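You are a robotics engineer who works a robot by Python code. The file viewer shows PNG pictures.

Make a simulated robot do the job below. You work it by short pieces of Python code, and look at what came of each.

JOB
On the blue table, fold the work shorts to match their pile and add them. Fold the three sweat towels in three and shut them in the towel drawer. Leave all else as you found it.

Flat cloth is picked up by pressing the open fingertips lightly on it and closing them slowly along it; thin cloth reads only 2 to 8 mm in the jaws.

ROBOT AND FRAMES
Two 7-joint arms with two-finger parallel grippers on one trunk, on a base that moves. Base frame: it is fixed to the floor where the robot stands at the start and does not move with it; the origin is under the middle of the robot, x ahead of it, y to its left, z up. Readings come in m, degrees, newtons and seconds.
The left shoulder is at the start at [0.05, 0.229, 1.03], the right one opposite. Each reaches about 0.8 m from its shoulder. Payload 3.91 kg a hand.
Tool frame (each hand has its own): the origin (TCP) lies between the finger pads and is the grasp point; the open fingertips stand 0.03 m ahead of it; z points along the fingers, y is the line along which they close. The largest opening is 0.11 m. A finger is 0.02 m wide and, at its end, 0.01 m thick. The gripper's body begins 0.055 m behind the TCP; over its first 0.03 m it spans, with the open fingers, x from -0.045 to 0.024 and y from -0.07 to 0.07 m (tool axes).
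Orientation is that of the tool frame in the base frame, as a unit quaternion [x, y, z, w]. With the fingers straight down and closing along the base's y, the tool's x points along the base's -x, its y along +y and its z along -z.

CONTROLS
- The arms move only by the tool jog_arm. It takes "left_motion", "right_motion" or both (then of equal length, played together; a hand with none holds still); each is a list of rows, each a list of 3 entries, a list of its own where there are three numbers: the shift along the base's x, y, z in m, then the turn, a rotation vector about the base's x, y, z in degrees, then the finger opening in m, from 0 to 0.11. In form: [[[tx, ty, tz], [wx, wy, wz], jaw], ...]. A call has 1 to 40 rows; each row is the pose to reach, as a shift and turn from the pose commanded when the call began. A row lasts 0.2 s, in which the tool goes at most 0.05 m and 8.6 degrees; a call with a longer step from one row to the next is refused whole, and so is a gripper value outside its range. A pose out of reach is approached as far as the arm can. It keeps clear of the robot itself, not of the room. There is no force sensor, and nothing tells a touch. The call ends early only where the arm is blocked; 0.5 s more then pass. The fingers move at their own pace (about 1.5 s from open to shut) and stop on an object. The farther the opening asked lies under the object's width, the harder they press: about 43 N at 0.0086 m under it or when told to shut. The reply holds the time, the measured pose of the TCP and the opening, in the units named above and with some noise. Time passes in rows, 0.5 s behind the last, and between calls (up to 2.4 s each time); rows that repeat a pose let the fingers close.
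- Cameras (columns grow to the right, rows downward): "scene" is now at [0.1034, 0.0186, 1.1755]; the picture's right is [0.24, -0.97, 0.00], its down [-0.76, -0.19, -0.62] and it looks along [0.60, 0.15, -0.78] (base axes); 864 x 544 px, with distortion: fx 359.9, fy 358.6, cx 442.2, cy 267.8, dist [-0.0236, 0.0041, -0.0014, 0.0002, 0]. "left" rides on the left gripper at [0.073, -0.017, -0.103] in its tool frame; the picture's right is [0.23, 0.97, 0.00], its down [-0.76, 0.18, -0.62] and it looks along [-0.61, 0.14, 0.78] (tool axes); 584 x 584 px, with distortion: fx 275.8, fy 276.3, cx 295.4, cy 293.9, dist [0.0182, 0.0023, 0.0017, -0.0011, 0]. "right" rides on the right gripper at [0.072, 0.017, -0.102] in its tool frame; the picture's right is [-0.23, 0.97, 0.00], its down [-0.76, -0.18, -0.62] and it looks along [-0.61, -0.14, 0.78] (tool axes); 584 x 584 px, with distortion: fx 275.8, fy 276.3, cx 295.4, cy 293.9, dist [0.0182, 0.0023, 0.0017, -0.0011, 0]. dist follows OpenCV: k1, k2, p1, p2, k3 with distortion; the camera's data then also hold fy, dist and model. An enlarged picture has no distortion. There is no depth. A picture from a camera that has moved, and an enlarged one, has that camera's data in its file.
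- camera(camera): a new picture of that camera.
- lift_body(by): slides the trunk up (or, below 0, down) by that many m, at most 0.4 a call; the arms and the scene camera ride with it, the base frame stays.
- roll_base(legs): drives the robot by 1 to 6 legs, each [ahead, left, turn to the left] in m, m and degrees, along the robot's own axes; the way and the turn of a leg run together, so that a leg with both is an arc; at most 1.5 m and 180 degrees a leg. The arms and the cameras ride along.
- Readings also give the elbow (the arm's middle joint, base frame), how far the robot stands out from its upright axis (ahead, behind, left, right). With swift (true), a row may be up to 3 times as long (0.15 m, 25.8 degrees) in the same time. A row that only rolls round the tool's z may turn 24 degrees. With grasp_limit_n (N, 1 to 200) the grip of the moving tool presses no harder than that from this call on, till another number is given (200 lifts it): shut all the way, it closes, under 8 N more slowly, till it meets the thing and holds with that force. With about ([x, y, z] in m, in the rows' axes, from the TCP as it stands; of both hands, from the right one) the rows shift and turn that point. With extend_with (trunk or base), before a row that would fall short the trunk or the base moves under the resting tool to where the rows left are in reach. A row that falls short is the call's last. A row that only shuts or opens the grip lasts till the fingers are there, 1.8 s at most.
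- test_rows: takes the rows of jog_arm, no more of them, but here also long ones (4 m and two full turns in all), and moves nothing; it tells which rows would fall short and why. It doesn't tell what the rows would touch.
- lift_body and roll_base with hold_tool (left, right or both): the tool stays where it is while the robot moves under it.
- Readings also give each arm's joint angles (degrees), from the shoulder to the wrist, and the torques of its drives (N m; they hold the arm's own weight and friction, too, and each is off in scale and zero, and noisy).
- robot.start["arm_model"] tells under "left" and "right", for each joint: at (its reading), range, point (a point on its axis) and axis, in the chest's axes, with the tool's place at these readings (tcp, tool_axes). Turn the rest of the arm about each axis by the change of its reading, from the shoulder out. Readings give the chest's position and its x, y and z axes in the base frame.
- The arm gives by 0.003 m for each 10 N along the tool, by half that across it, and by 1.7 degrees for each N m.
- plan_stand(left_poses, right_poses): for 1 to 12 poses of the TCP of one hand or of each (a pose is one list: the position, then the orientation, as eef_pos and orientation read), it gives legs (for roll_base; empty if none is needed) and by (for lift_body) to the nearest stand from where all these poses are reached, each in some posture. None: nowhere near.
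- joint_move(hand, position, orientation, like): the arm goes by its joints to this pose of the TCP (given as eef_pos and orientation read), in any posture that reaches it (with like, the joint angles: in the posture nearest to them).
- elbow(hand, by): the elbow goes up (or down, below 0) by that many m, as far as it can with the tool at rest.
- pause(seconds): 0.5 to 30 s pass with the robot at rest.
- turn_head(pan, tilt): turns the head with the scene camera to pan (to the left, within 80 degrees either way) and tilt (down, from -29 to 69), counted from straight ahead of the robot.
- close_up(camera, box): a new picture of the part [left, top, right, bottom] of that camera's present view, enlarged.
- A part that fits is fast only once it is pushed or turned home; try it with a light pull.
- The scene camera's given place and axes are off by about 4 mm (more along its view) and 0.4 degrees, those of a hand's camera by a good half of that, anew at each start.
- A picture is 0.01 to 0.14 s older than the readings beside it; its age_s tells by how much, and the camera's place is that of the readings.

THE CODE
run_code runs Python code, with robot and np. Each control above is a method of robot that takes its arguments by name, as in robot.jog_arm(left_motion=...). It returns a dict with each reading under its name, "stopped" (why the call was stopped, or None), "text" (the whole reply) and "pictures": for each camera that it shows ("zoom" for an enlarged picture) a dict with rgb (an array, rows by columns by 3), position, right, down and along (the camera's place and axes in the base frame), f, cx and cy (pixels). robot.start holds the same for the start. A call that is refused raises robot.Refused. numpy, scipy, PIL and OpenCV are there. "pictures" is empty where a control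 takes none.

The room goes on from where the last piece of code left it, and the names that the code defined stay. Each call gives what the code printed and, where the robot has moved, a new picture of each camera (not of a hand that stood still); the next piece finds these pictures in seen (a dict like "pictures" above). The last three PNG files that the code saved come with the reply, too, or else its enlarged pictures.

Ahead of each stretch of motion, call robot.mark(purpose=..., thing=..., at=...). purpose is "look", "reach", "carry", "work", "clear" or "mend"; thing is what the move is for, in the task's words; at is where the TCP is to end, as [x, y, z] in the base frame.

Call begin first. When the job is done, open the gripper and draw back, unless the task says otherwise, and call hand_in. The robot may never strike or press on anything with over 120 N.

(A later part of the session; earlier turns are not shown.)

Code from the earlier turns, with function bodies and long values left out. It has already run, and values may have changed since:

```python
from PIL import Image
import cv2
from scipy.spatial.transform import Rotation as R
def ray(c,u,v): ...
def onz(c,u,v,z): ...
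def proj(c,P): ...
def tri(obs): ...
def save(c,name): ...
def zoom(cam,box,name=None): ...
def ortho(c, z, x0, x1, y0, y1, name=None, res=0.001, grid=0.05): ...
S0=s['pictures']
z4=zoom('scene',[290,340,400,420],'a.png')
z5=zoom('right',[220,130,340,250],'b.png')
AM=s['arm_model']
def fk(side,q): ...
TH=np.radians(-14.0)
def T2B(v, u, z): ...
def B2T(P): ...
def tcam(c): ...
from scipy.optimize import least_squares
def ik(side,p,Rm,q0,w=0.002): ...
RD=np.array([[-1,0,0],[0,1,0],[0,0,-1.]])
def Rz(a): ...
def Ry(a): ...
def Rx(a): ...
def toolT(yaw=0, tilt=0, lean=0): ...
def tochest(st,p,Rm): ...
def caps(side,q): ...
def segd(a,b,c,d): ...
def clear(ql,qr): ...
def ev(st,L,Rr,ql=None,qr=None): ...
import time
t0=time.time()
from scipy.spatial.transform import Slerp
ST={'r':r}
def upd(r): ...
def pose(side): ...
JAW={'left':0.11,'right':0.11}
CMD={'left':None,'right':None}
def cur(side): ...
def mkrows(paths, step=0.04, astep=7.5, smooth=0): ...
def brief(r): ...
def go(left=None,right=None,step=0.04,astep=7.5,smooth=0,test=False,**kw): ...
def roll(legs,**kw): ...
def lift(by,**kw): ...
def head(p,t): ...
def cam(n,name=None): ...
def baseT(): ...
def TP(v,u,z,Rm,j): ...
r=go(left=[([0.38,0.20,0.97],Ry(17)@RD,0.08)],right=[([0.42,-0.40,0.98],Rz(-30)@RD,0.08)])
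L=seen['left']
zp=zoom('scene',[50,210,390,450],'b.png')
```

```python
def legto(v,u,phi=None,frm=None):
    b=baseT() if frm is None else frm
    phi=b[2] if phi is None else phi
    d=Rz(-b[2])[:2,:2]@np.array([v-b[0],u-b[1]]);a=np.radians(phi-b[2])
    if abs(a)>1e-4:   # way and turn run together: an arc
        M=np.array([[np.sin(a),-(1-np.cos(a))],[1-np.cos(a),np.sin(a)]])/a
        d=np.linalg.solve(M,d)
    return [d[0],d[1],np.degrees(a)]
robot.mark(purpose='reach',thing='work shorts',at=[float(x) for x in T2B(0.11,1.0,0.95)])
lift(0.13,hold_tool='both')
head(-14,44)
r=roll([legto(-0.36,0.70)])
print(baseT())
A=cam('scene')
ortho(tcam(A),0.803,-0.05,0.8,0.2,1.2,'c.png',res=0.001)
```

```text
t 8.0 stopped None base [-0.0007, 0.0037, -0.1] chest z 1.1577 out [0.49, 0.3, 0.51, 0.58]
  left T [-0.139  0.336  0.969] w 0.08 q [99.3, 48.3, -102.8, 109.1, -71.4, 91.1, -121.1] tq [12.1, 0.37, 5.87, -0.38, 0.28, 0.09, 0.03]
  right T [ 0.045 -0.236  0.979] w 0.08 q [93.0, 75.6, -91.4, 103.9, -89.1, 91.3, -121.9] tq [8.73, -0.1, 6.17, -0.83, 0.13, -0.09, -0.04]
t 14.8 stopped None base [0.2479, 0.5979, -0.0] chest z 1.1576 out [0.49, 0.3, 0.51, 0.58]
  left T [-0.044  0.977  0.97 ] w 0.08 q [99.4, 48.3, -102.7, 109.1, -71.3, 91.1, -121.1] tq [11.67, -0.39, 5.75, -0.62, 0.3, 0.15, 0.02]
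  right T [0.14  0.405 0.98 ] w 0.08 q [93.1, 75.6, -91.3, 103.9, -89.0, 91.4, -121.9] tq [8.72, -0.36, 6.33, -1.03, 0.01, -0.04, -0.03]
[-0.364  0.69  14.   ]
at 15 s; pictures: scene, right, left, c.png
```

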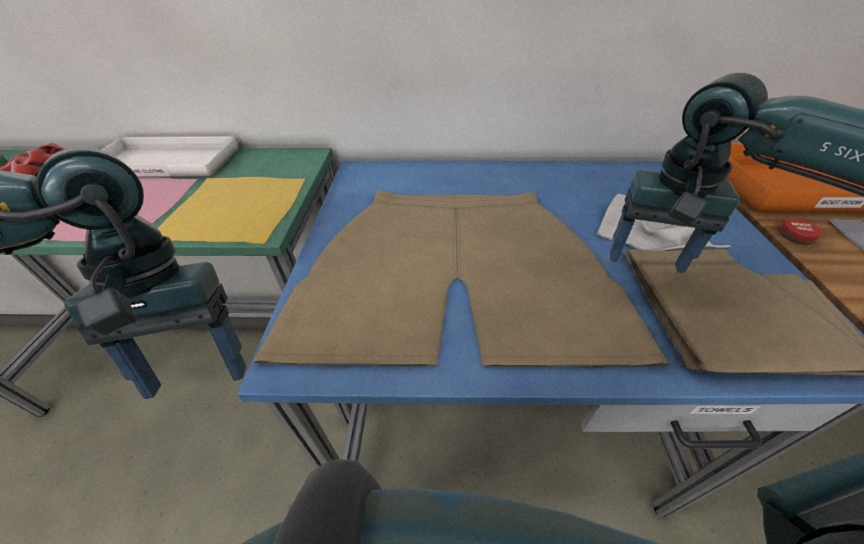

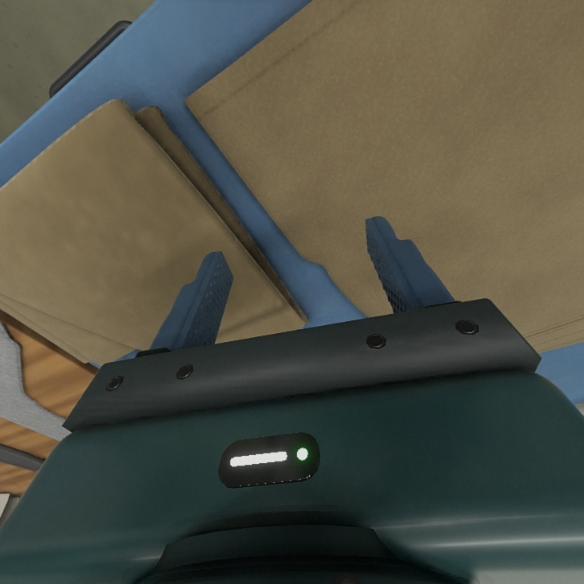

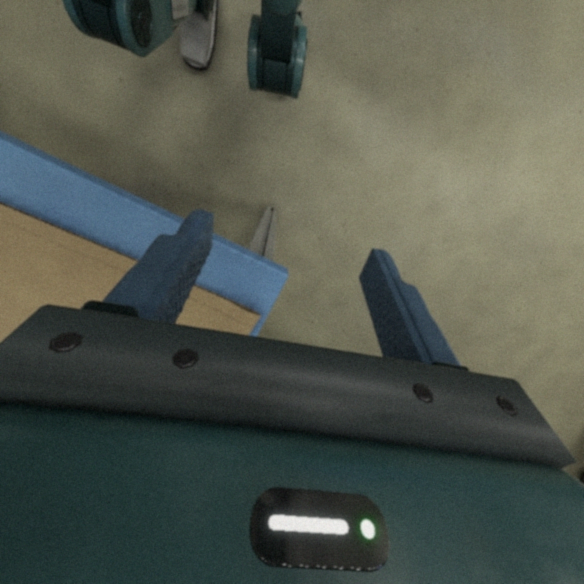

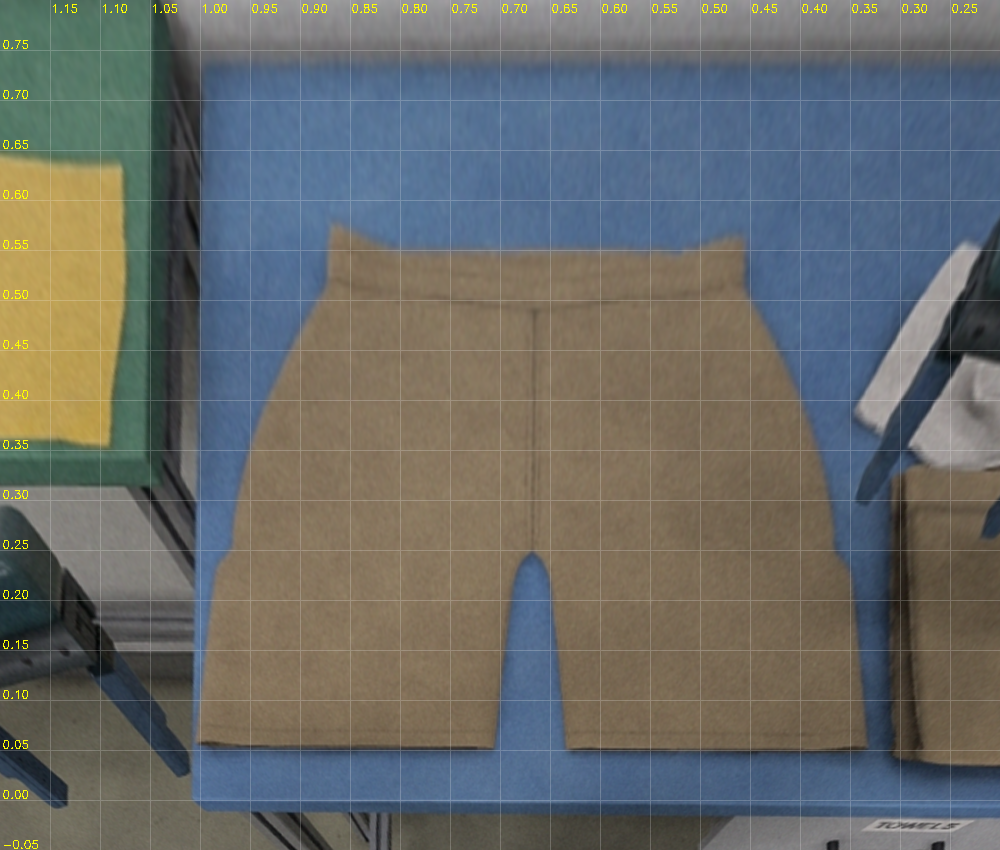

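```python
zg=zoom('scene',[0,100,330,300],'a.png')
zp2=zoom('scene',[600,220,864,400],'b.png')
zr=zoom('right',[60,60,340,340],'c.png')
```

```text
at 15 s; pictures: a.png, b.png, c.png
```

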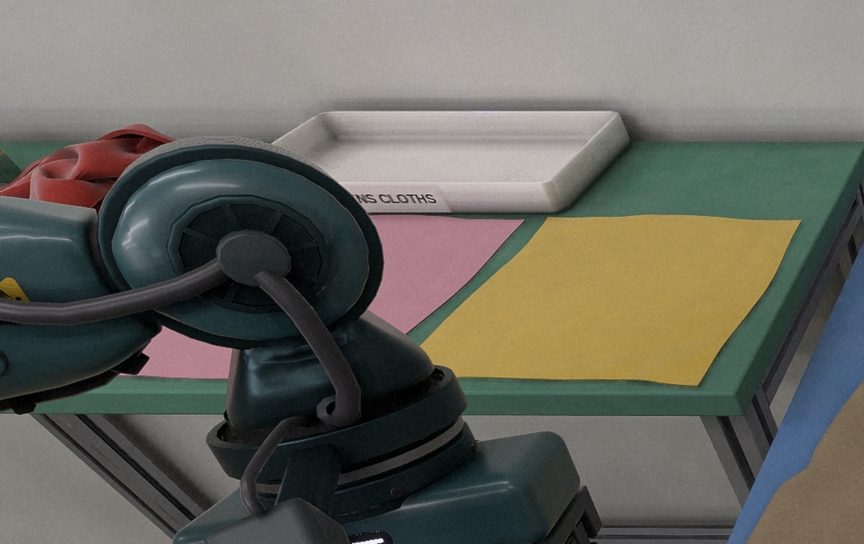

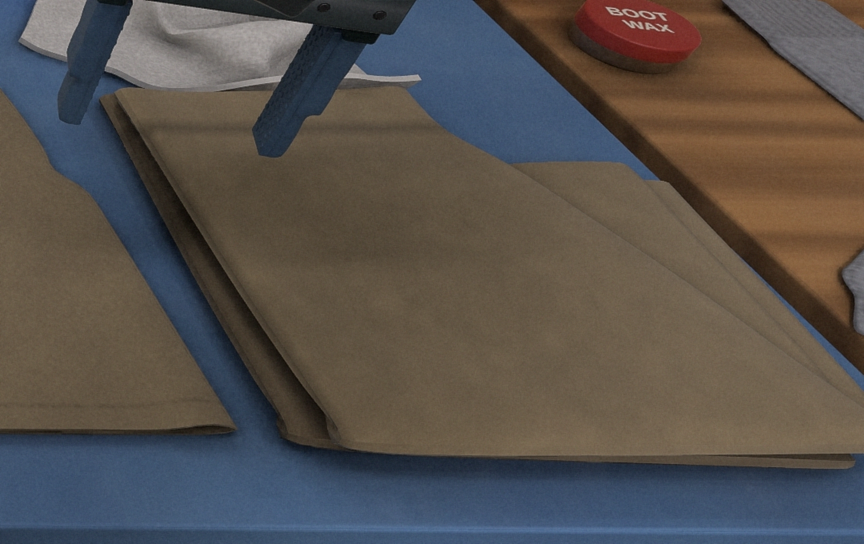

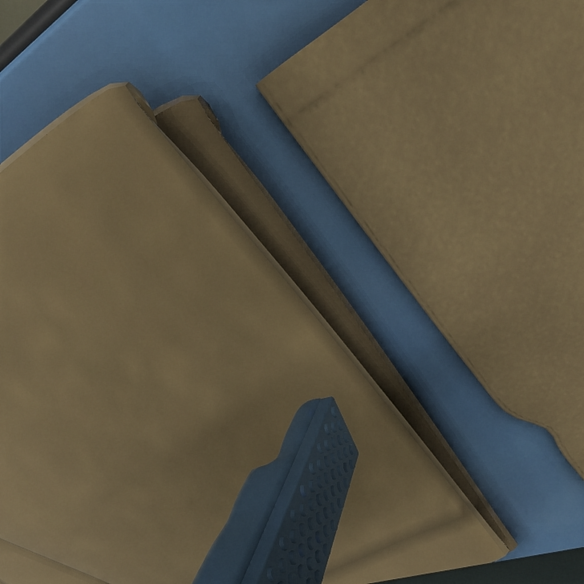

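```python
P,e=tri([(zr,258,85),(zp2,236,431)]);print('hemR',B2T(P),e)
P,e=tri([(zr,125,84),(zp2,338,445)]);print('pile top NL',B2T(P),e)
P,e=tri([(zr,508,548),(zp2,118,90)]);print('pile top FL',B2T(P),e)
za=zoom('scene',[220,310,370,420],'a.png')
zb=zoom('left',[200,220,330,350],'b.png')
```

```text
hemR [0.045 0.348 0.813] [0.007237531532924762, 0.00723753153292485]
pile top NL [0.025 0.313 0.832] [0.0063386060989865526, 0.006338606098986616]
pile top FL [0.253 0.35  0.876] [0.0043772732311674846, 0.004377273231167392]
at 15 s; pictures: a.png, b.png
```

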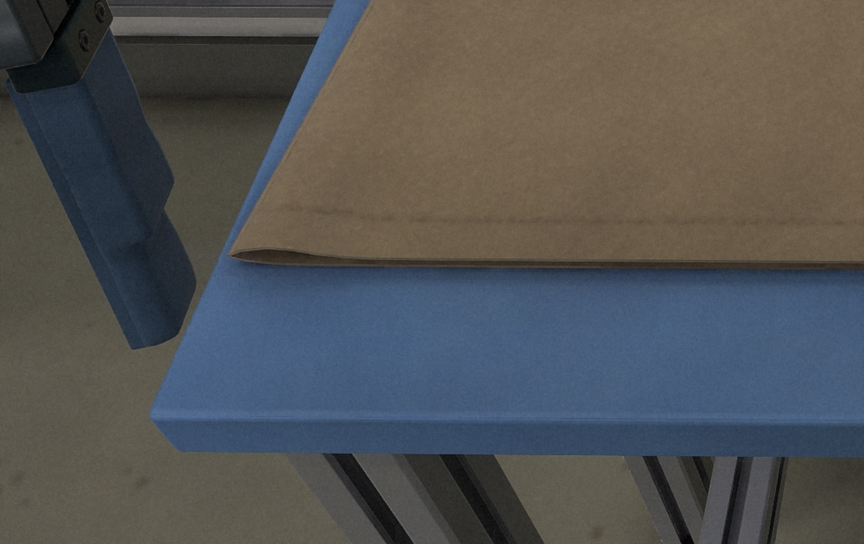

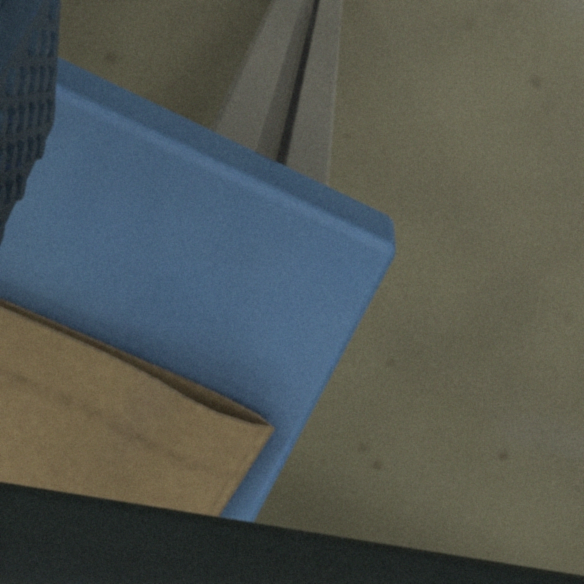

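```python
P,e=tri([(za,229,256),(zb,275,428)]);print('hemL',B2T(P),e)
P,e=tri([(za,150,415),(zb,395,248)]);print('corner',B2T(P),e)
print(B2T(onz(za,229,256,0.805)),B2T(onz(zb,275,428,0.805)))
print(B2T(onz(zp2,236,431,0.805)),B2T(onz(zr,258,85,0.805)))
def tips(side):
    p,Rm=pose(side);w=ST['r'][side+'_grip_width'];out=[]
    for sg in(-1,1):
        for x in(-0.01,0.01):
            for y in (w/2,w/2+0.01):
                out.append(p+Rm@np.array([x,sg*y,0.03]))
    return np.array(out)
def overlay(c,pts,name,col=(255,0,0),rad=2):
    im=c['rgb'].copy()
    for u,v in proj(c,pts):
        if abs(u)<5000 and abs(v)<5000: cv2.circle(im,(int(round(u)),int(round(v))),rad,col,-1)
    Image.fromarray(im).save(name)
z_l=zoom('scene',[95,310,265,420]);overlay(z_l,tips('left'),'a.png')
z_r=zoom('scene',[590,200,740,295]);overlay(z_r,tips('right'),'b.png')
z_h=zoom('right',[180,150,440,410]);overlay(z_h,tips('right'),'c.png')
```

```text
hemL [0.048 0.994 0.82 ] [0.001759488307768455, 0.001759488307768385]
corner [-0.003  1.001  0.812] [0.001294598489284096, 0.0012945984892841185]
[0.055 1.003 0.805] [0.057 0.996 0.805]
[0.048 0.335 0.805] [0.048 0.352 0.805]
at 15 s; pictures: a.png, b.png, c.png
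```

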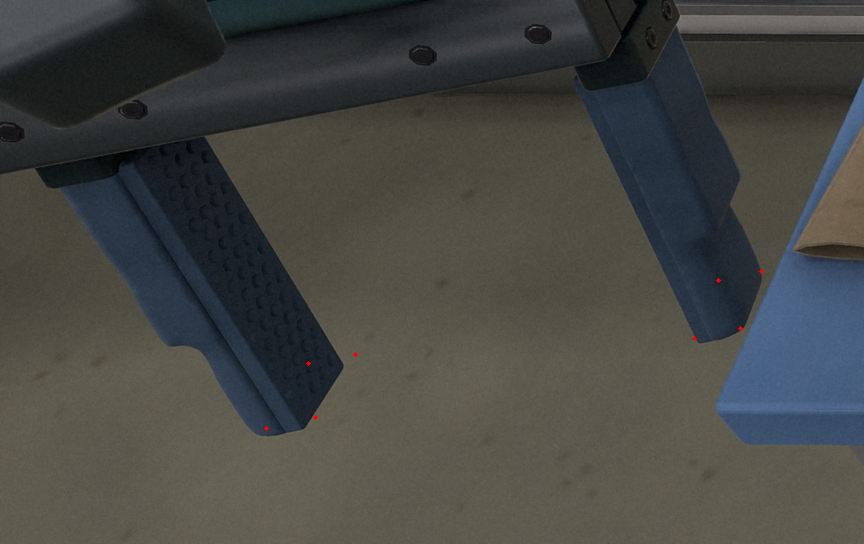

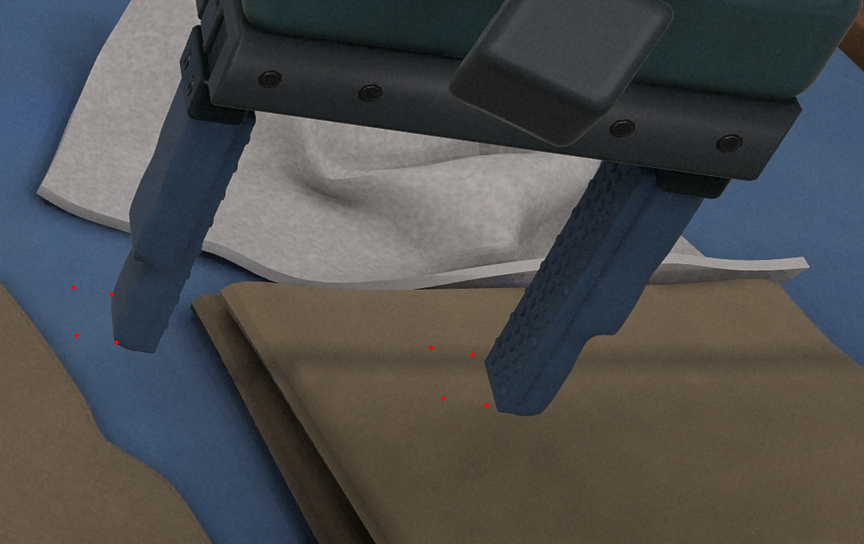

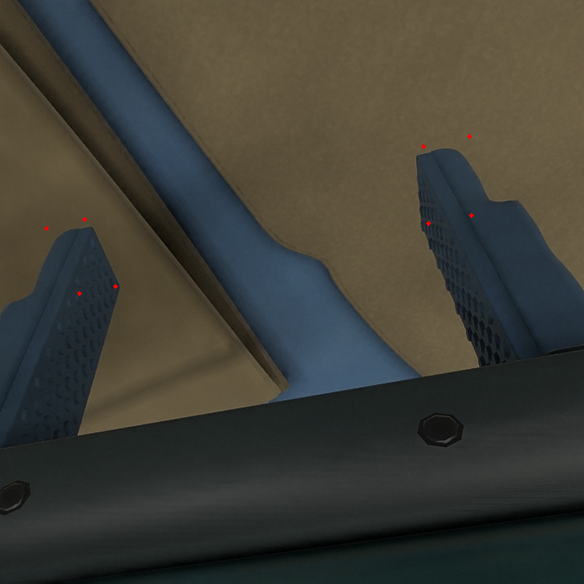

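```python
qL=ST['r']['left_joint angles'];qR=ST['r']['right_joint angles']
def tipTCP(tip,Rm): return np.array(tip)-0.03*Rm[:,2]
def PT(tip,yaw,tilt,lean):
    Rm=toolT(yaw,tilt,lean);return (tipTCP(tip,Rm),Rm)
for d in (0.26,):
  for phi in (40,50,60):
    for h in (1.10,1.157):
      print('---',d,phi,h)
      for u0 in (0.52,0.58,0.66):
        o=ev((-d,u0,phi,h),PT([0.11,0.955,0.805],0,10,0),PT([0.48,0.85,0.805],5,33,0),qL,qR)
        print(' start',u0,o[2:],o[0].round(0),o[1].round(0))
      for u0 in (0.2,0.27,0.34):
        o=ev((-d,u0,phi,h),PT([0.11,0.40,0.82],0,20,20),PT([0.48,0.50,0.82],0,30,30),qL,qR)
        print(' end',u0,o[2:],o[0].round(0),o[1].round(0))
```

```text
--- 0.26 40 1.1
 start 0.52 (np.float64(0.0), np.float64(0.021), np.float64(0.181)) [  89.   24. -104.   77.  -90.   66. -167.] [  80.   -3.  -96.    8. -113.   53. -124.]
 start 0.58 (np.float64(0.0), np.float64(0.0), np.float64(0.192)) [  90.   21. -104.   85.  -93.   66. -156.] [  82.   10. -103.   26. -111.   59. -117.]
 start 0.66 (np.float64(0.0), np.float64(0.0), np.float64(0.202)) [  90.   15. -105.   91.  -96.   68. -142.] [  83.   32.  -99.   58. -121.   63. -106.]
 end 0.2 (np.float64(0.0), np.float64(0.0), np.float64(0.124)) [  95.   -4. -110.  101. -116.   80. -112.] [  79.   25.  -91.   47. -115.   41.  -98.]
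 end 0.27 (np.float64(0.0), np.float64(0.0), np.float64(0.1)) [  95.  -16. -109.   96. -113.   82. -107.] [  76.   40.  -88.   65. -120.   43.  -94.]
 end 0.34 (np.float64(0.003), np.float64(0.0), np.float64(0.063)) [  64.  -22.  -91.   89. -141.  107. -120.] [  74.   52.  -87.   76. -121.   42.  -95.]
--- 0.26 40 1.157
 start 0.52 (np.float64(0.0), np.float64(0.031), np.float64(0.186)) [  84.   22. -107.   73.  -92.   61. -168.] [  75.   -2. -100.    8. -113.   47. -121.]
 start 0.58 (np.float64(0.0), np.float64(0.003), np.float64(0.179)) [  85.   20. -108.   81.  -96.   61. -156.] [  75.    1. -104.    9. -106.   50. -124.]
 start 0.66 (np.float64(0.0), np.float64(0.0), np.float64(0.202)) [  85.   13. -108.   87. -101.   63. -142.] [  77.   28. -101.   51. -122.   57. -105.]
 end 0.2 (np.float64(0.0), np.float64(0.0), np.float64(0.12)) [  88.   -6. -114.   97. -123.   77. -111.] [  74.   20.  -93.   38. -113.   35. -101.]
 end 0.27 (np.float64(0.0), np.float64(0.0), np.float64(0.111)) [  87.  -17. -114.   92. -120.   80. -106.] [  71.   36.  -88.   58. -123.   37.  -94.]
 end 0.34 (np.float64(0.0), np.float64(0.0), np.float64(0.08)) [  60.  -22.  -97.   84. -144.  101. -119.] [  68.   49.  -86.   71. -125.   36.  -93.]
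--- 0.26 50 1.1
 start 0.52 (np.float64(0.004), np.float64(0.0), np.float64(0.194)) [  88.    9. -102.   66.  -90.   67. -171.] [  82.   15. -103.   24. -110.   59. -115.]
 start 0.58 (np.float64(0.0), np.float64(0.0), np.float64(0.202)) [  89.    6. -103.   72.  -90.   67. -164.] [  83.   34. -100.   53. -119.   64. -104.]
 start 0.66 (np.float64(0.0), np.float64(0.0), np.float64(0.202)) [  89.    1. -104.   80.  -93.   67. -150.] [  82.   50.  -98.   72. -124.   65. -100.]
 end 0.2 (np.float64(0.0), np.float64(0.0), np.float64(0.127)) [  95.  -14. -109.   93. -114.   76. -119.] [  76.   45.  -88.   64. -123.   44.  -88.]
 end 0.27 (np.float64(0.0), np.float64(0.0), np.float64(0.085)) [  83.  -22. -101.   89. -123.   89. -119.] [  74.   57.  -87.   77. -124.   44.  -87.]
 end 0.34 (np.float64(0.026), np.float64(0.0), np.float64(0.069)) [  58.  -22.  -90.   93. -148.  101. -130.] [  74.   69.  -90.   87. -123.   40.  -88.]
--- 0.26 50 1.157
 start 0.52 (np.float64(0.005), np.float64(0.005), np.float64(0.183)) [  84.    7. -108.   62.  -90.   60. -171.] [  75.    8. -104.    8. -105.   51. -121.]
 start 0.58 (np.float64(0.0), np.float64(0.0), np.float64(0.202)) [  83.    5. -107.   68.  -92.   62. -165.] [  77.   30. -102.   45. -120.   57. -103.]
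 start 0.66 (np.float64(0.0), np.float64(0.0), np.float64(0.202)) [  84.   -0. -108.   76.  -97.   63. -151.] [  76.   47.  -99.   67. -127.   59.  -98.]
 end 0.2 (np.float64(0.0), np.float64(0.0), np.float64(0.136)) [  88.  -16. -115.   89. -121.   73. -118.] [  71.   41.  -88.   58. -125.   38.  -87.]
 end 0.27 (np.float64(0.0), np.float64(0.0), np.float64(0.104)) [  74.  -22. -106.   85. -131.   87. -120.] [  67.   54.  -86.   72. -129.   38.  -85.]
 end 0.34 (np.float64(0.02), np.float64(0.0), np.float64(0.091)) [  44.  -22.  -91.   87. -163.   99. -137.] [  65.   66.  -88.   82. -128.   34.  -84.]
--- 0.26 60 1.1
 start 0.52 (np.float64(0.014), np.float64(0.0), np.float64(0.208)) [  88.   -5. -104.   58.  -90.   65. -171.] [  83.   40. -100.   51. -118.   64. -102.]
 start 0.58 (np.float64(0.003), np.float64(0.0), np.float64(0.203)) [  86.   -8. -101.   59.  -90.   69. -171.] [  82.   53.  -99.   68. -123.   66.  -98.]
 start 0.66 (np.float64(0.0), np.float64(0.0), np.float64(0.202)) [  88.  -12. -104.   68.  -90.   68. -159.] [  81.   68.  -98.   83. -126.   66.  -97.]
 end 0.2 (np.float64(0.0), np.float64(0.0), np.float64(0.109)) [  86.  -22. -103.   85. -121.   80. -130.] [  74.   63.  -89.   76. -125.   44.  -81.]
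 end 0.27 (np.float64(0.02), np.float64(0.0), np.float64(0.08)) [  61.  -22.  -90.   91. -146.   96. -139.] [  75.   75.  -92.   87. -125.   41.  -80.]
 end 0.34 (np.float64(0.046), np.float64(0.0), np.float64(0.057)) [  47.  -22.  -90.   97. -159.   96. -142.] [  79.   86.  -99.   94. -124.   36.  -83.]
--- 0.26 60 1.157
 start 0.52 (np.float64(0.016), np.float64(0.0), np.float64(0.208)) [  84.   -7. -111.   54.  -90.   58. -171.] [  77.   36. -102.   43. -118.   58. -102.]
 start 0.58 (np.float64(0.004), np.float64(0.0), np.float64(0.204)) [  82.  -10. -108.   56.  -90.   62. -171.] [  76.   49. -100.   62. -124.   60.  -96.]
 start 0.66 (np.float64(0.0), np.float64(0.0), np.float64(0.202)) [  82.  -14. -108.   63.  -93.   63. -161.] [  74.   64.  -99.   78. -129.   59.  -93.]
 end 0.2 (np.float64(0.0), np.float64(0.0), np.float64(0.127)) [  76.  -22. -107.   81. -130.   78. -131.] [  67.   59.  -87.   71. -130.   38.  -78.]
 end 0.27 (np.float64(0.015), np.float64(0.0), np.float64(0.103)) [  47.  -22.  -90.   85. -160.   94. -146.] [  65.   71.  -90.   82. -132.   35.  -75.]
 end 0.34 (np.float64(0.039), np.float64(0.0), np.float64(0.087)) [  42.  -22.  -94.   90. -163.   92. -142.] [  68.   82.  -97.   89. -133.   29.  -74.]
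at 15 s; pictures: none, as the robot has not moved
```

```python
z_h2=zoom('left',[160,150,420,410]);overlay(z_h2,tips('left'),'a.png')
OFF={k:np.zeros(6) for k in('scene','left','right')}
def corr(c,o,shift=None):
    d=dict(c);M=np.stack([c['right'],c['down'],c['along']],1)
    d['position']=np.array(c['position'])+M@o[:3]+(0 if shift is None else shift)
    M2=M@R.from_rotvec(o[3:]).as_matrix()
    d['right'],d['down'],d['along']=M2.T
    return d
TL,TR=tips('left'),tips('right')
print(proj(z_l,TL).round(0),proj(z_r,TR).round(0),proj(z_h,TR).round(0),proj(z_h2,TL).round(0),sep='\n')
```

```text
[[718. 280.]
 [761. 271.]
 [694. 338.]
 [740. 328.]
 [355. 354.]
 [308. 363.]
 [315. 417.]
 [266. 428.]]
[[431. 347.]
 [472. 354.]
 [443. 398.]
 [486. 405.]
 [111. 294.]
 [ 73. 287.]
 [116. 342.]
 [ 76. 335.]]
[[115. 286.]
 [ 79. 293.]
 [ 84. 219.]
 [ 46. 228.]
 [428. 223.]
 [471. 215.]
 [423. 146.]
 [469. 136.]]
[[135. 224.]
 [ 93. 216.]
 [141. 148.]
 [ 96. 138.]
 [444. 286.]
 [480. 293.]
 [475. 220.]
 [513. 228.]]
at 15 s; pictures: a.png
```

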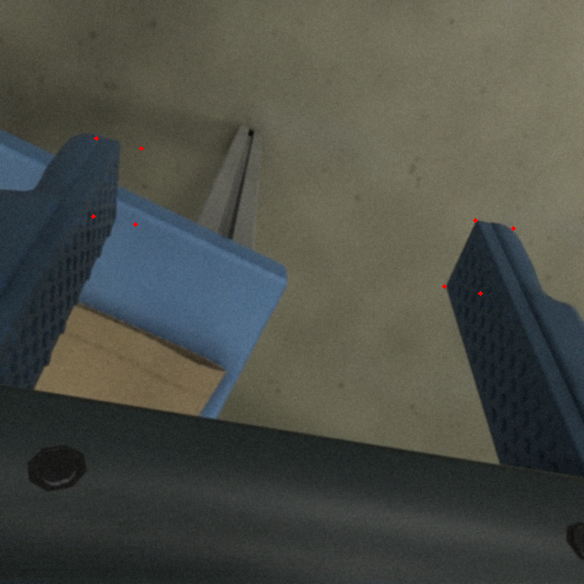

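```python
FT=[ # camera, which, side-pose index, told point, pixel
 (z_l,'scene',0,TL[6],(304,428)),(z_l,'scene',0,TL[4],(343,367)),(z_l,'scene',0,TL[2],(699,342)),
 (z_r,'scene',1,TR[2],(498,411)),(z_r,'scene',1,TR[0],(485,362)),(z_r,'scene',1,TR[6],(154,353)),
 (z_h,'right',1,TR[2],(92,228)),(z_h,'right',1,TR[0],(119,287)),(z_h,'right',1,TR[6],(417,156)),(z_h,'right',1,TR[4],(421,222)),
 (z_h2,'left',0,TL[0],(116,220)),(z_h2,'left',0,TL[2],(119,140)),(z_h2,'left',0,TL[4],(447,286)),(z_h2,'left',0,TL[6],(477,222))]
PTS=[ # (dz above the table or None, [(camera, which, pose index, pixel)])
 (0.004,[(za,'scene',None,(229,256)),(zb,'left',0,(275,428))]),
 (-0.001,[(za,'scene',None,(150,415)),(zb,'left',0,(395,248))]),
 (0.004,[(zp2,'scene',None,(236,431)),(zr,'right',1,(258,85))]),
 (-0.001,[(z4,'scene',None,(606,314)),(z5,'right',2,(77,122))]),
 (None,[(z4,'scene',None,(300,191)),(z5,'right',2,(399,368))]),
 (None,[(z4,'scene',None,(613,388)),(z5,'right',2,(103,85))]),
]
def fit(NP):
    P0=[tri([(c,*px) for c,_,_,px in ob])[0] for _,ob in PTS]
    def un(x): return dict(scene=x[0:6],left=x[6:12],right=x[12:18]),x[18],x[19:19+3*NP].reshape(-1,3),x[19+3*NP:].reshape(-1,3)
    def f(x):
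        O,zt,A_,P=un(x);r=[]
        r+=list(O['scene']/[.004,.004,.010,.005,.005,.005])
        for k in('left','right'): r+=list(O[k]/[.0025,.0025,.006,.003,.003,.003])
        r+=list(A_.ravel()/0.0025)
        for c,w,i,p,px in FT:
            cc=corr(c,O[w],None if w=='scene' else A_[i]);q=p+A_[i]
            dist=np.linalg.norm(q-cc['position'])
            r+=list((proj(cc,q)[0]-px)/c['f']*dist/0.0008)
        for (dz,ob),p in zip(PTS,P):
            if dz is not None: r.append((p[2]-zt-dz)/0.002)
            for c,w,i,px in ob:
                cc=corr(c,O[w],None if w=='scene' else A_[i]);dist=np.linalg.norm(p-cc['position'])
                r+=list((proj(cc,p)[0]-px)/c['f']*dist/0.001)
        return np.array(r)
    x0=np.r_[np.zeros(18),0.8,np.zeros(3*NP),np.ravel(P0)]
    s_=least_squares(f,x0,x_scale=0.01);O,zt,A_,P=un(s_.x)
    cov=np.linalg.inv(s_.jac.T@s_.jac)
    print('cost',s_.cost,'zt',zt,np.sqrt(cov[18,18]));
    for k in O: print(k,(O[k][:3]*1000).round(1),np.degrees(O[k][3:]).round(2))
    print(A_*1000);print(np.array([B2T(p) for p in P]))
    return O,zt
OFF,ZT=fit(3)
def C(c,w='scene'): return corr(c,OFF[w])
im=ortho(tcam(C(A)),ZT+0.005,-0.05,0.8,0.0,1.1,'c.png',res=0.001)
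```

```text
cost 17.28093897687928 zt 0.8182261943484564 0.0027318385273829514
scene [-4.4 -0.2 13.3] [ 0.07 -0.14  0.02]
left [ 1.8 -1.   9.1] [-0.03 -0.01 -0.03]
right [-0.  -0.1 -6.1] [ 0.   -0.03  0.02]
[[ 1.45  -2.751  1.984]
 [-2.113  2.222 -1.289]
 [-0.644 -0.836 -0.206]]
[[ 0.049  0.993  0.822]
 [-0.001  0.999  0.817]
 [ 0.043  0.36   0.822]
 [-0.007  0.001  0.817]
 [ 0.023  0.053  0.84 ]
 [-0.009  0.003  0.797]]
at 15 s; pictures: c.png
```

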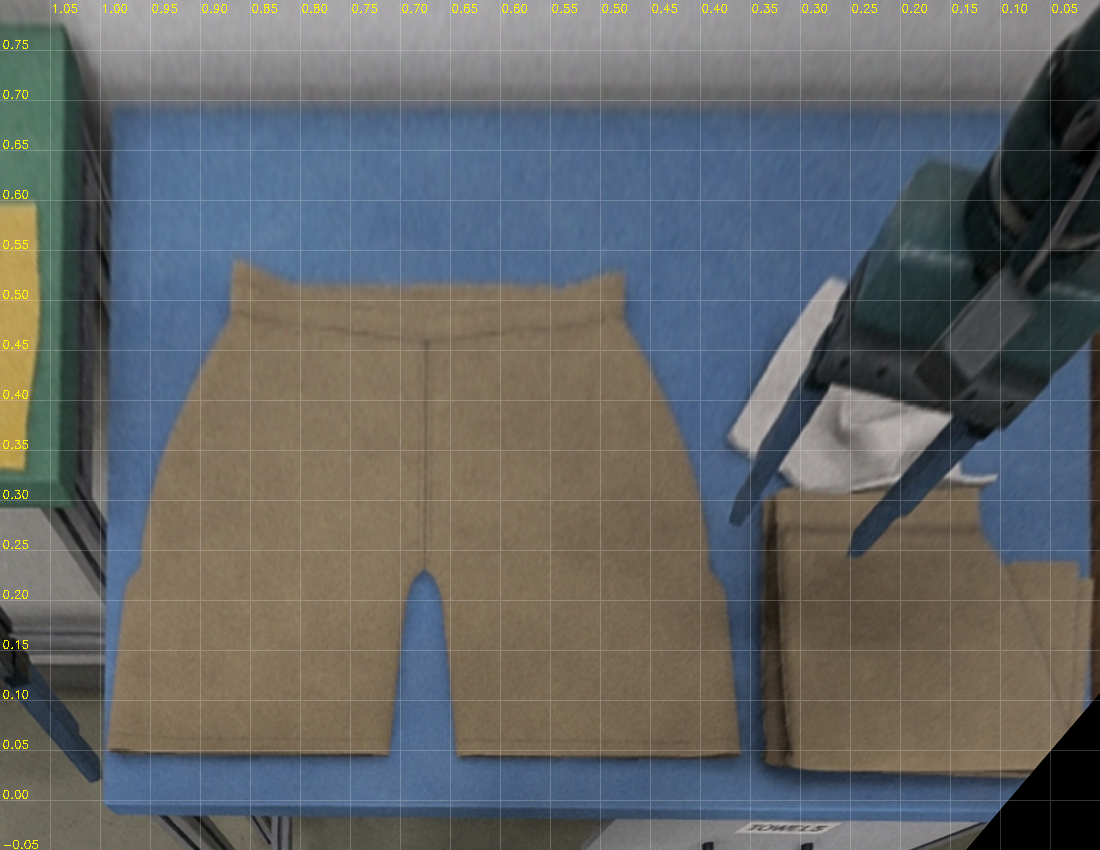

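```python
for z in (0.805,0.812,0.818,0.825):
    print(z,'S0 FL',B2T(onz(C(S0['scene']),148,99,z))[:2],'hemL',B2T(onz(C(S0['scene']),167,86,z+.004))[:2],'hemR',B2T(onz(C(zp),50,507,z+.004))[:2],'FR',B2T(onz(C(z4),606,314,z))[:2],
     '| now FL',B2T(onz(C(za),150,415,z))[:2],'hemL',B2T(onz(C(za),229,256,z+.004))[:2],'hemR',B2T(onz(C(zp2),236,431,z+.004))[:2])
```

```text
0.805 S0 FL [0.005 1.003] hemL [0.058 1.01 ] hemR [0.061 0.372] FR [0.003 0.001] | now FL [0.005 1.007] hemL [0.057 1.001] hemR [0.051 0.35 ]
0.812 S0 FL [-0.002  0.985] hemL [0.05  0.992] hemR [0.053 0.365] FR [-0.003  0.001] | now FL [0.002 1.002] hemL [0.053 0.997] hemR [0.047 0.355]
0.818 S0 FL [-0.008  0.97 ] hemL [0.043 0.977] hemR [0.047 0.36 ] FR [-0.008  0.002] | now FL [-0.001  0.999] hemL [0.049 0.993] hemR [0.044 0.359]
0.825 S0 FL [-0.015  0.953] hemL [0.035 0.959] hemR [0.04  0.354] FR [-0.014  0.002] | now FL [-0.005  0.995] hemL [0.045 0.989] hemR [0.039 0.364]
at 15 s; pictures: none, as the robot has not moved
```

```python
robot.mark(purpose='reach',thing='work shorts',at=[float(x) for x in T2B(0.10,0.955,0.85)])
head(-35,48)
r=roll([legto(-0.28,0.61,45)])
print(baseT())
A=cam('scene')
im=ortho(tcam(C(A)),ZT+0.005,-0.05,0.8,0.0,1.1,'c.png',res=0.001)
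```

```text
t 18.1 stopped None base [0.3093, 0.5033, 30.6] chest z 1.1576 out [0.49, 0.3, 0.51, 0.58]
  left T [-0.154  1.021  0.97 ] w 0.08 q [99.4, 48.3, -102.7, 109.1, -71.3, 91.1, -121.1] tq [11.8, -0.7, 5.56, -0.7, 0.25, 0.14, 0.06]
  right T [0.299 0.625 0.98 ] w 0.08 q [93.1, 75.6, -91.3, 103.9, -89.0, 91.5, -121.9] tq [8.73, -0.21, 6.55, -0.72, -0.04, -0.15, -0.03]
[-0.281  0.613 44.6  ]
at 18 s; pictures: scene, right, left, c.png
```

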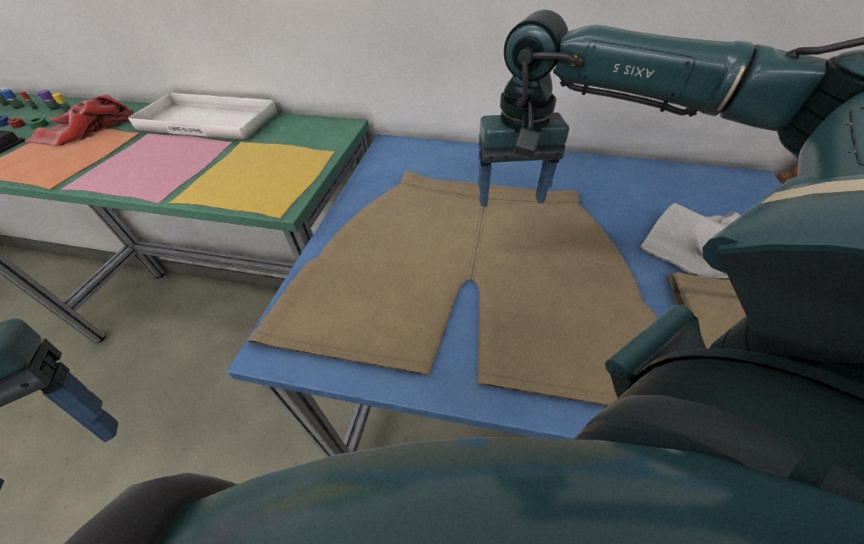

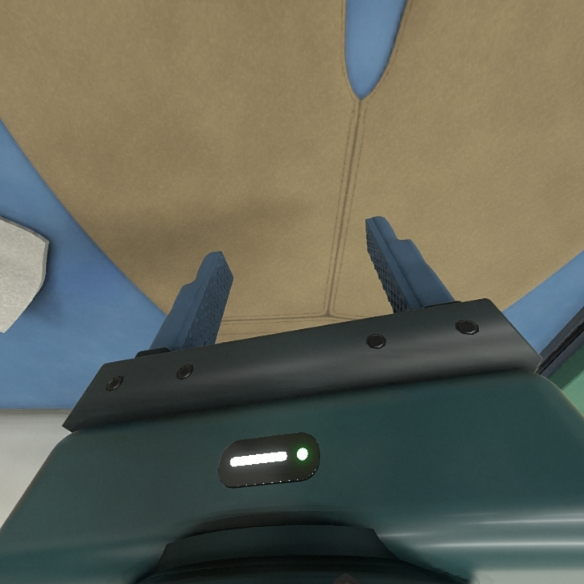

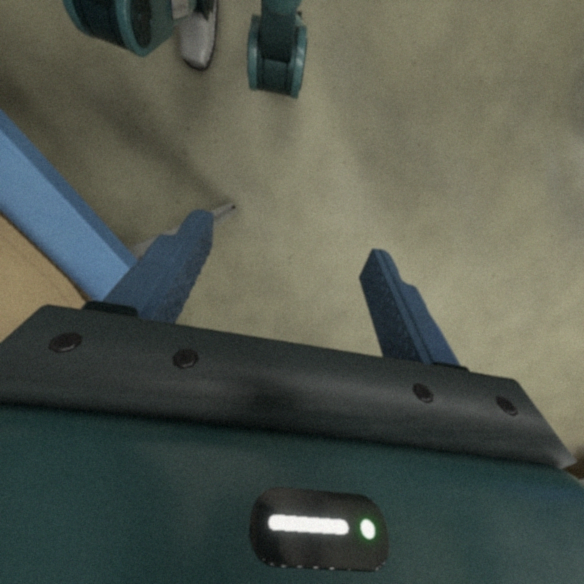

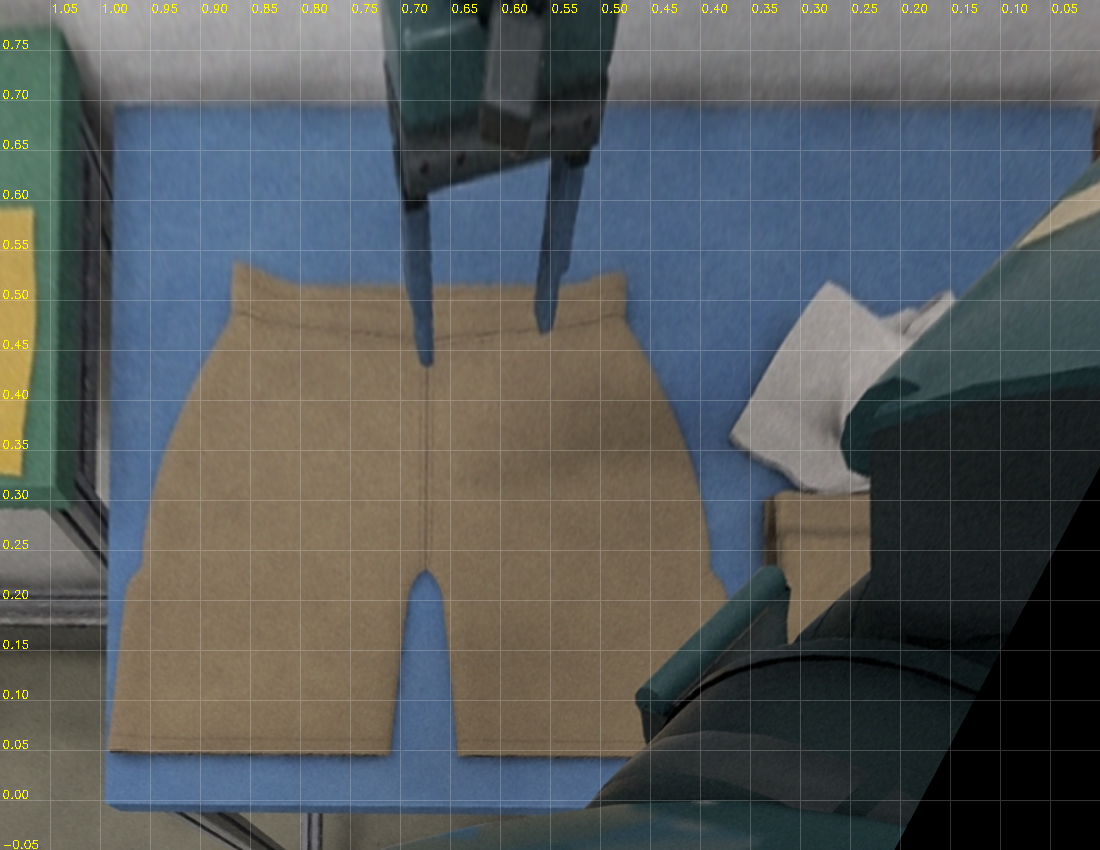

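```python
Rr=seen['right']
zc1=zoom('scene',[430,240,520,300],'a.png');zc2=zoom('right',[320,60,400,140],'b.png')
def TT(tip,yaw,tilt,lean,j):
    p,Rm=PT(tip,yaw,tilt,lean);return TP(*p,Rm,j)
Lpre=[TT([0.06,0.955,0.875],0,10,0,0.06)]
Rpre=[TT([0.43,0.835,0.875],0,30,0,0.06)]
go(left=Lpre,right=Rpre,test=True)
```

```text
every row is in reach
at 18 s; pictures: scene, a.png, b.png
```

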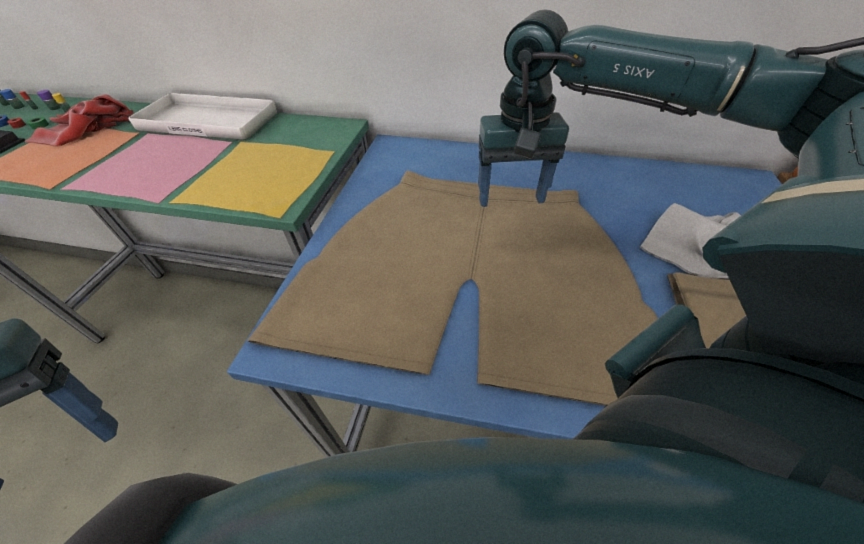

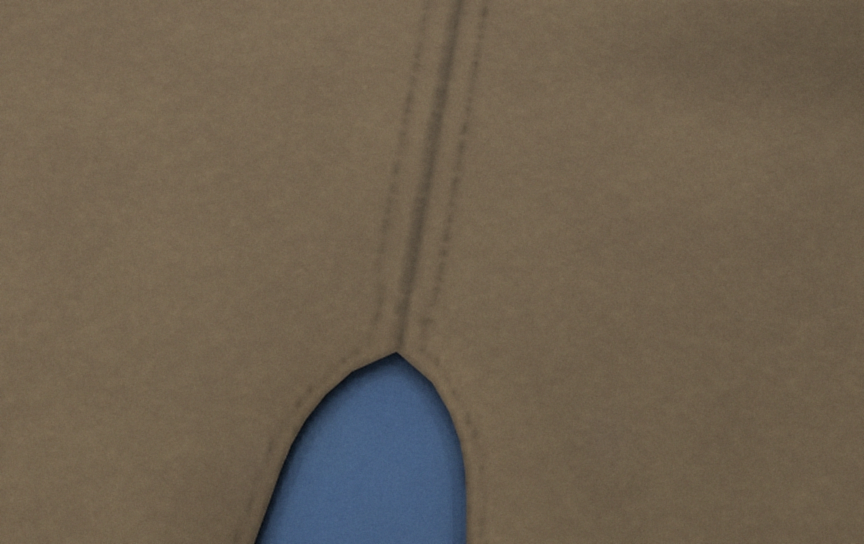

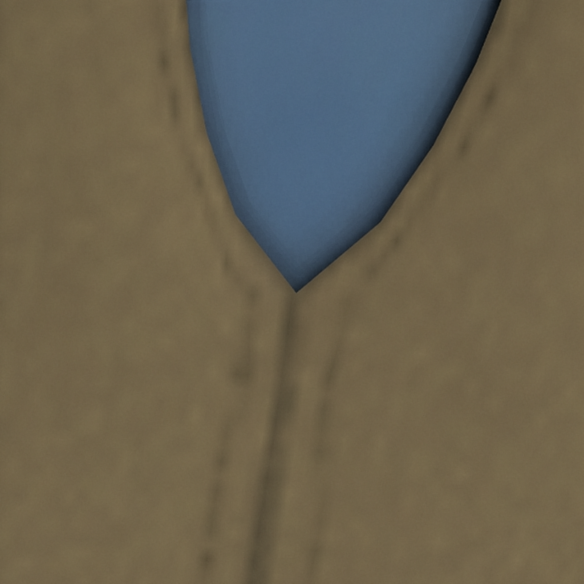

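```python
P,e=tri([(C(zc1),397,352),(C(zc2,'right'),296,292)]);print('crotch',B2T(P),e)
robot.mark(purpose='reach',thing='work shorts',at=[float(x) for x in T2B(0.10,0.945,0.85)])
Lpre=[TT([0.085,0.945,0.865],0,10,0,0.056)]
Rpre=[TT([0.44,0.835,0.865],0,30,0,0.056)]
r=go(left=Lpre,right=Rpre)
```

```text
crotch [0.237 0.675 0.815] [0.00035618907153714196, 0.00035618907153715015]
t 20.1 stopped None base [0.3095, 0.5031, 30.6] chest z 1.1587 out [0.7, 0.3, 0.34, 0.44]
  left T [0.08  0.944 0.894] w 0.0561 q [88.1, 12.2, -101.7, 83.9, -95.6, 69.1, -151.8] tq [14.7, 0.88, 5.95, -0.06, -0.1, -0.21, 0.1]
  right T [0.425 0.835 0.891] w 0.0561 q [82.2, 33.2, -96.1, 58.5, -120.1, 69.9, -100.9] tq [16.16, 1.12, 5.2, -0.79, -0.51, -0.23, 0.01]
at 20 s; pictures: scene, right, left
```

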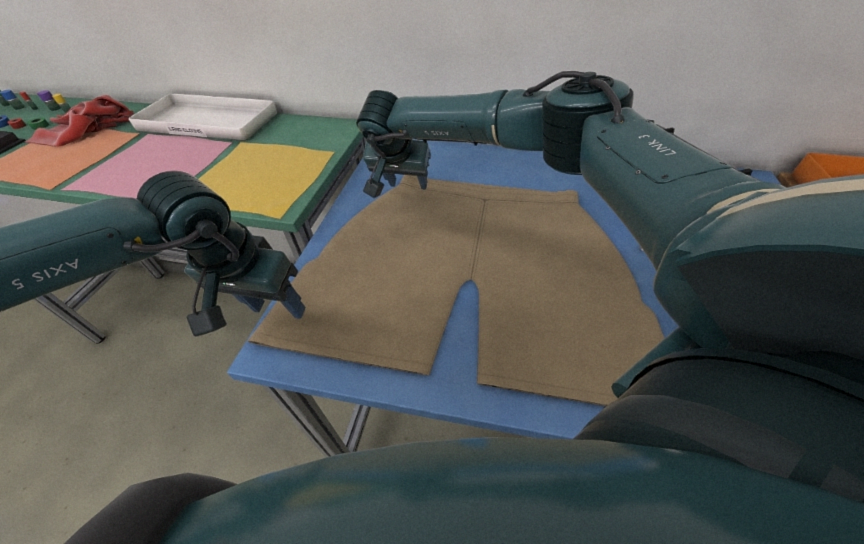

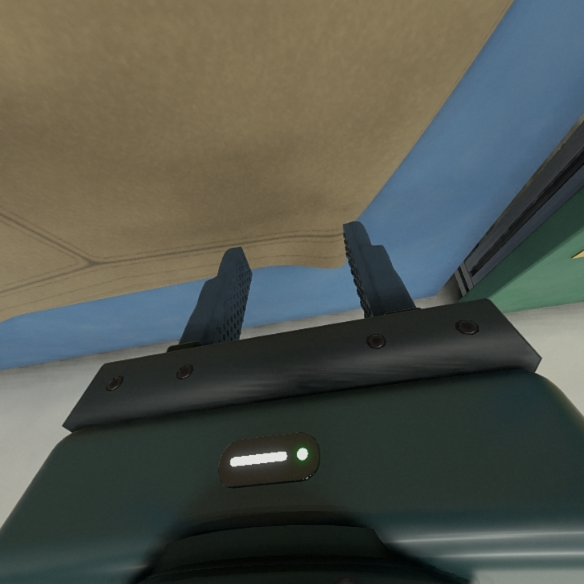

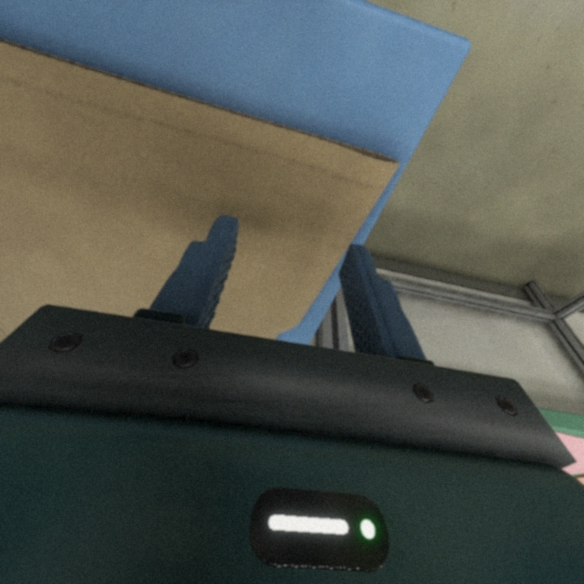

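```python
Lc=seen['left'];Rc=seen['right'];Sc=seen['scene']
zs=zoom('scene',[210,300,330,390],'a.png');zL=zoom('left',[360,20,520,180],'b.png')
Lcc=C(Lc,'left');Rcc=C(Rc,'right')
print('hemL',[B2T(x) if i==0 else x for i,x in enumerate(tri([(C(Sc),248,342),(Lcc,398,163)]))])
print('hemL motion',[B2T(x) if i==0 else x for i,x in enumerate(tri([(C(zb,'left'),275,428),(Lcc,398,163)]))])
print('corner',[B2T(x) if i==0 else x for i,x in enumerate(tri([(C(Sc),228,374),(Lcc,469,44)]))])
print('corner motion',[B2T(x) if i==0 else x for i,x in enumerate(tri([(C(zb,'left'),395,248),(Lcc,469,44)]))])
print('seam',[B2T(x) if i==0 else x for i,x in enumerate(tri([(C(Rr,'right'),329,316),(Rcc,93,264)]))])
print('seam',[B2T(x) if i==0 else x for i,x in enumerate(tri([(C(Sc),484,199),(Rcc,93,264)]))])
ortho(tcam(Rcc),0.816,0.3,0.6,0.65,0.98,'c.png',res=0.0005)
```

```text
hemL [array([0.05 , 0.995, 0.817]), [8.89833303866673e-05, 8.89833303866189e-05]]
hemL motion [array([0.051, 0.997, 0.811]), [0.0006547544385879532, 0.0006547544385877858]]
corner [array([-0.   ,  1.003,  0.807]), [0.0005066089378313732, 0.0005066089378311621]]
corner motion [array([-0.001,  1.004,  0.806]), [0.0003747854529644567, 0.00037478545296425474]]
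seam [array([0.464, 0.674, 0.826]), [0.00031083258111945267, 0.00031083258111937423]]
seam [array([0.462, 0.675, 0.824]), [0.001896134883363282, 0.0018961348833631167]]
at 20 s; pictures: a.png, b.png, c.png
```

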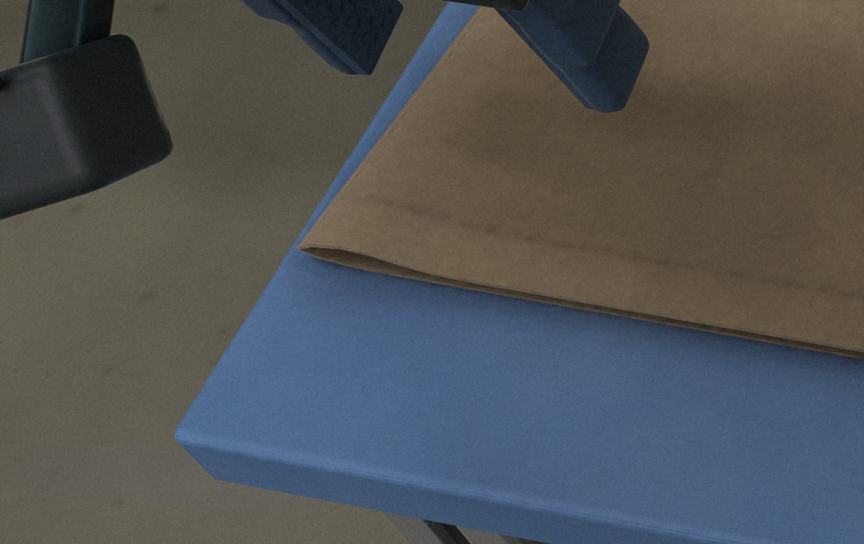

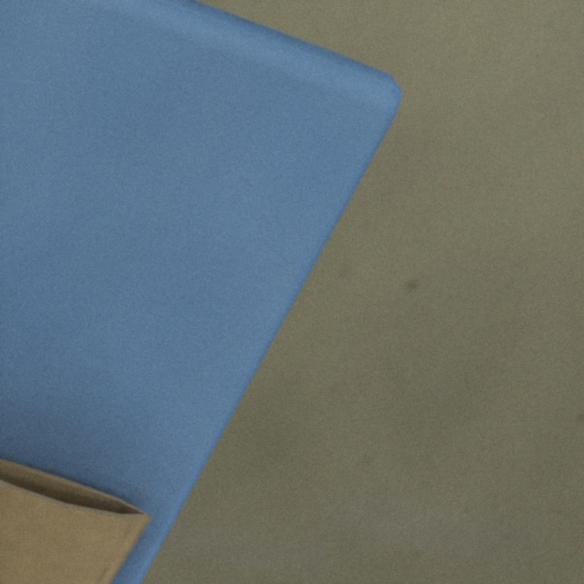

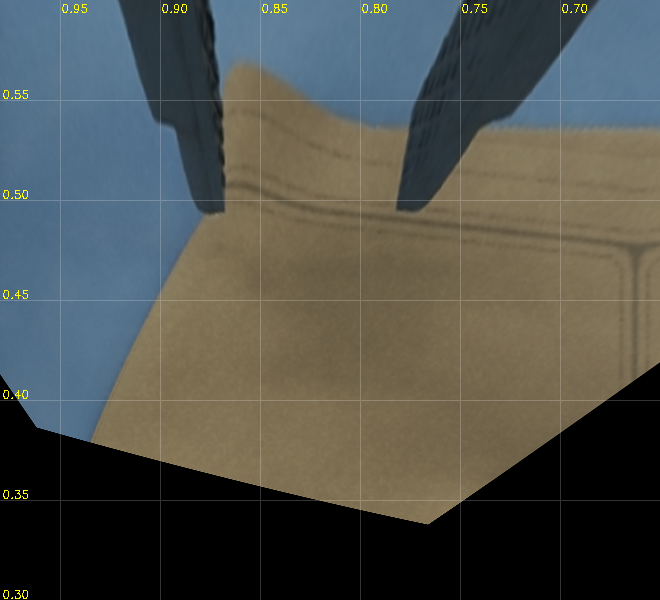

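```python
def force(side,r0,r1):
    q=r1[side+'_joint angles'];p,Rm,pts,ax=fk(side,q);tip=p+0.03*Rm[:,2]
    J=np.array([np.cross(ax[i],tip-pts[i]) for i in range(7)])
    dt=np.array(r1[side+'_joint torques'])-np.array(r0[side+'_joint torques'])
    w=1/np.array([.6,.6,.4,.4,.12,.12,.1])
    F=-np.linalg.lstsq(J*w[:,None],dt*w,rcond=None)[0]
    return (Rz(baseT()[2])@F).round(1)
def tipT(side):
    p,Rm=pose(side);return B2T(p+0.03*Rm[:,2]).round(4)
r0=ST['r']
r=go(left=[TT([0.10,0.947,0.825],0,10,0,0.056),TT([0.10,0.947,0.811],0,10,0,0.056)],right=[TT([0.46,0.843,0.83],0,30,0,0.056),TT([0.46,0.843,0.816],0,30,0,0.056)],step=[0.025,0.008])
for sd in('left','right'): print(sd,tipT(sd),force(sd,r0,r))
```

```text
t 21.3 stopped None base [0.3094, 0.5031, 30.6] chest z 1.1594 out [0.72, 0.3, 0.32, 0.41]
  left T [0.095 0.947 0.851] w 0.0561 q [83.2, 8.6, -103.6, 76.0, -98.0, 65.0, -154.7] tq [7.42, -0.43, 1.05, 0.2, 0.36, -0.06, -0.02]
  right T [0.445 0.843 0.854] w 0.0559 q [77.7, 26.3, -95.8, 43.1, -119.4, 62.5, -106.2] tq [5.5, -1.33, 1.33, -0.48, 0.98, -0.59, 0.08]
left [0.1   0.947 0.821] [-1.4  1.8 16.4]
right [0.46  0.843 0.828] [-4.  -3.9 20.5]
at 21 s; pictures: scene, right, left
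```

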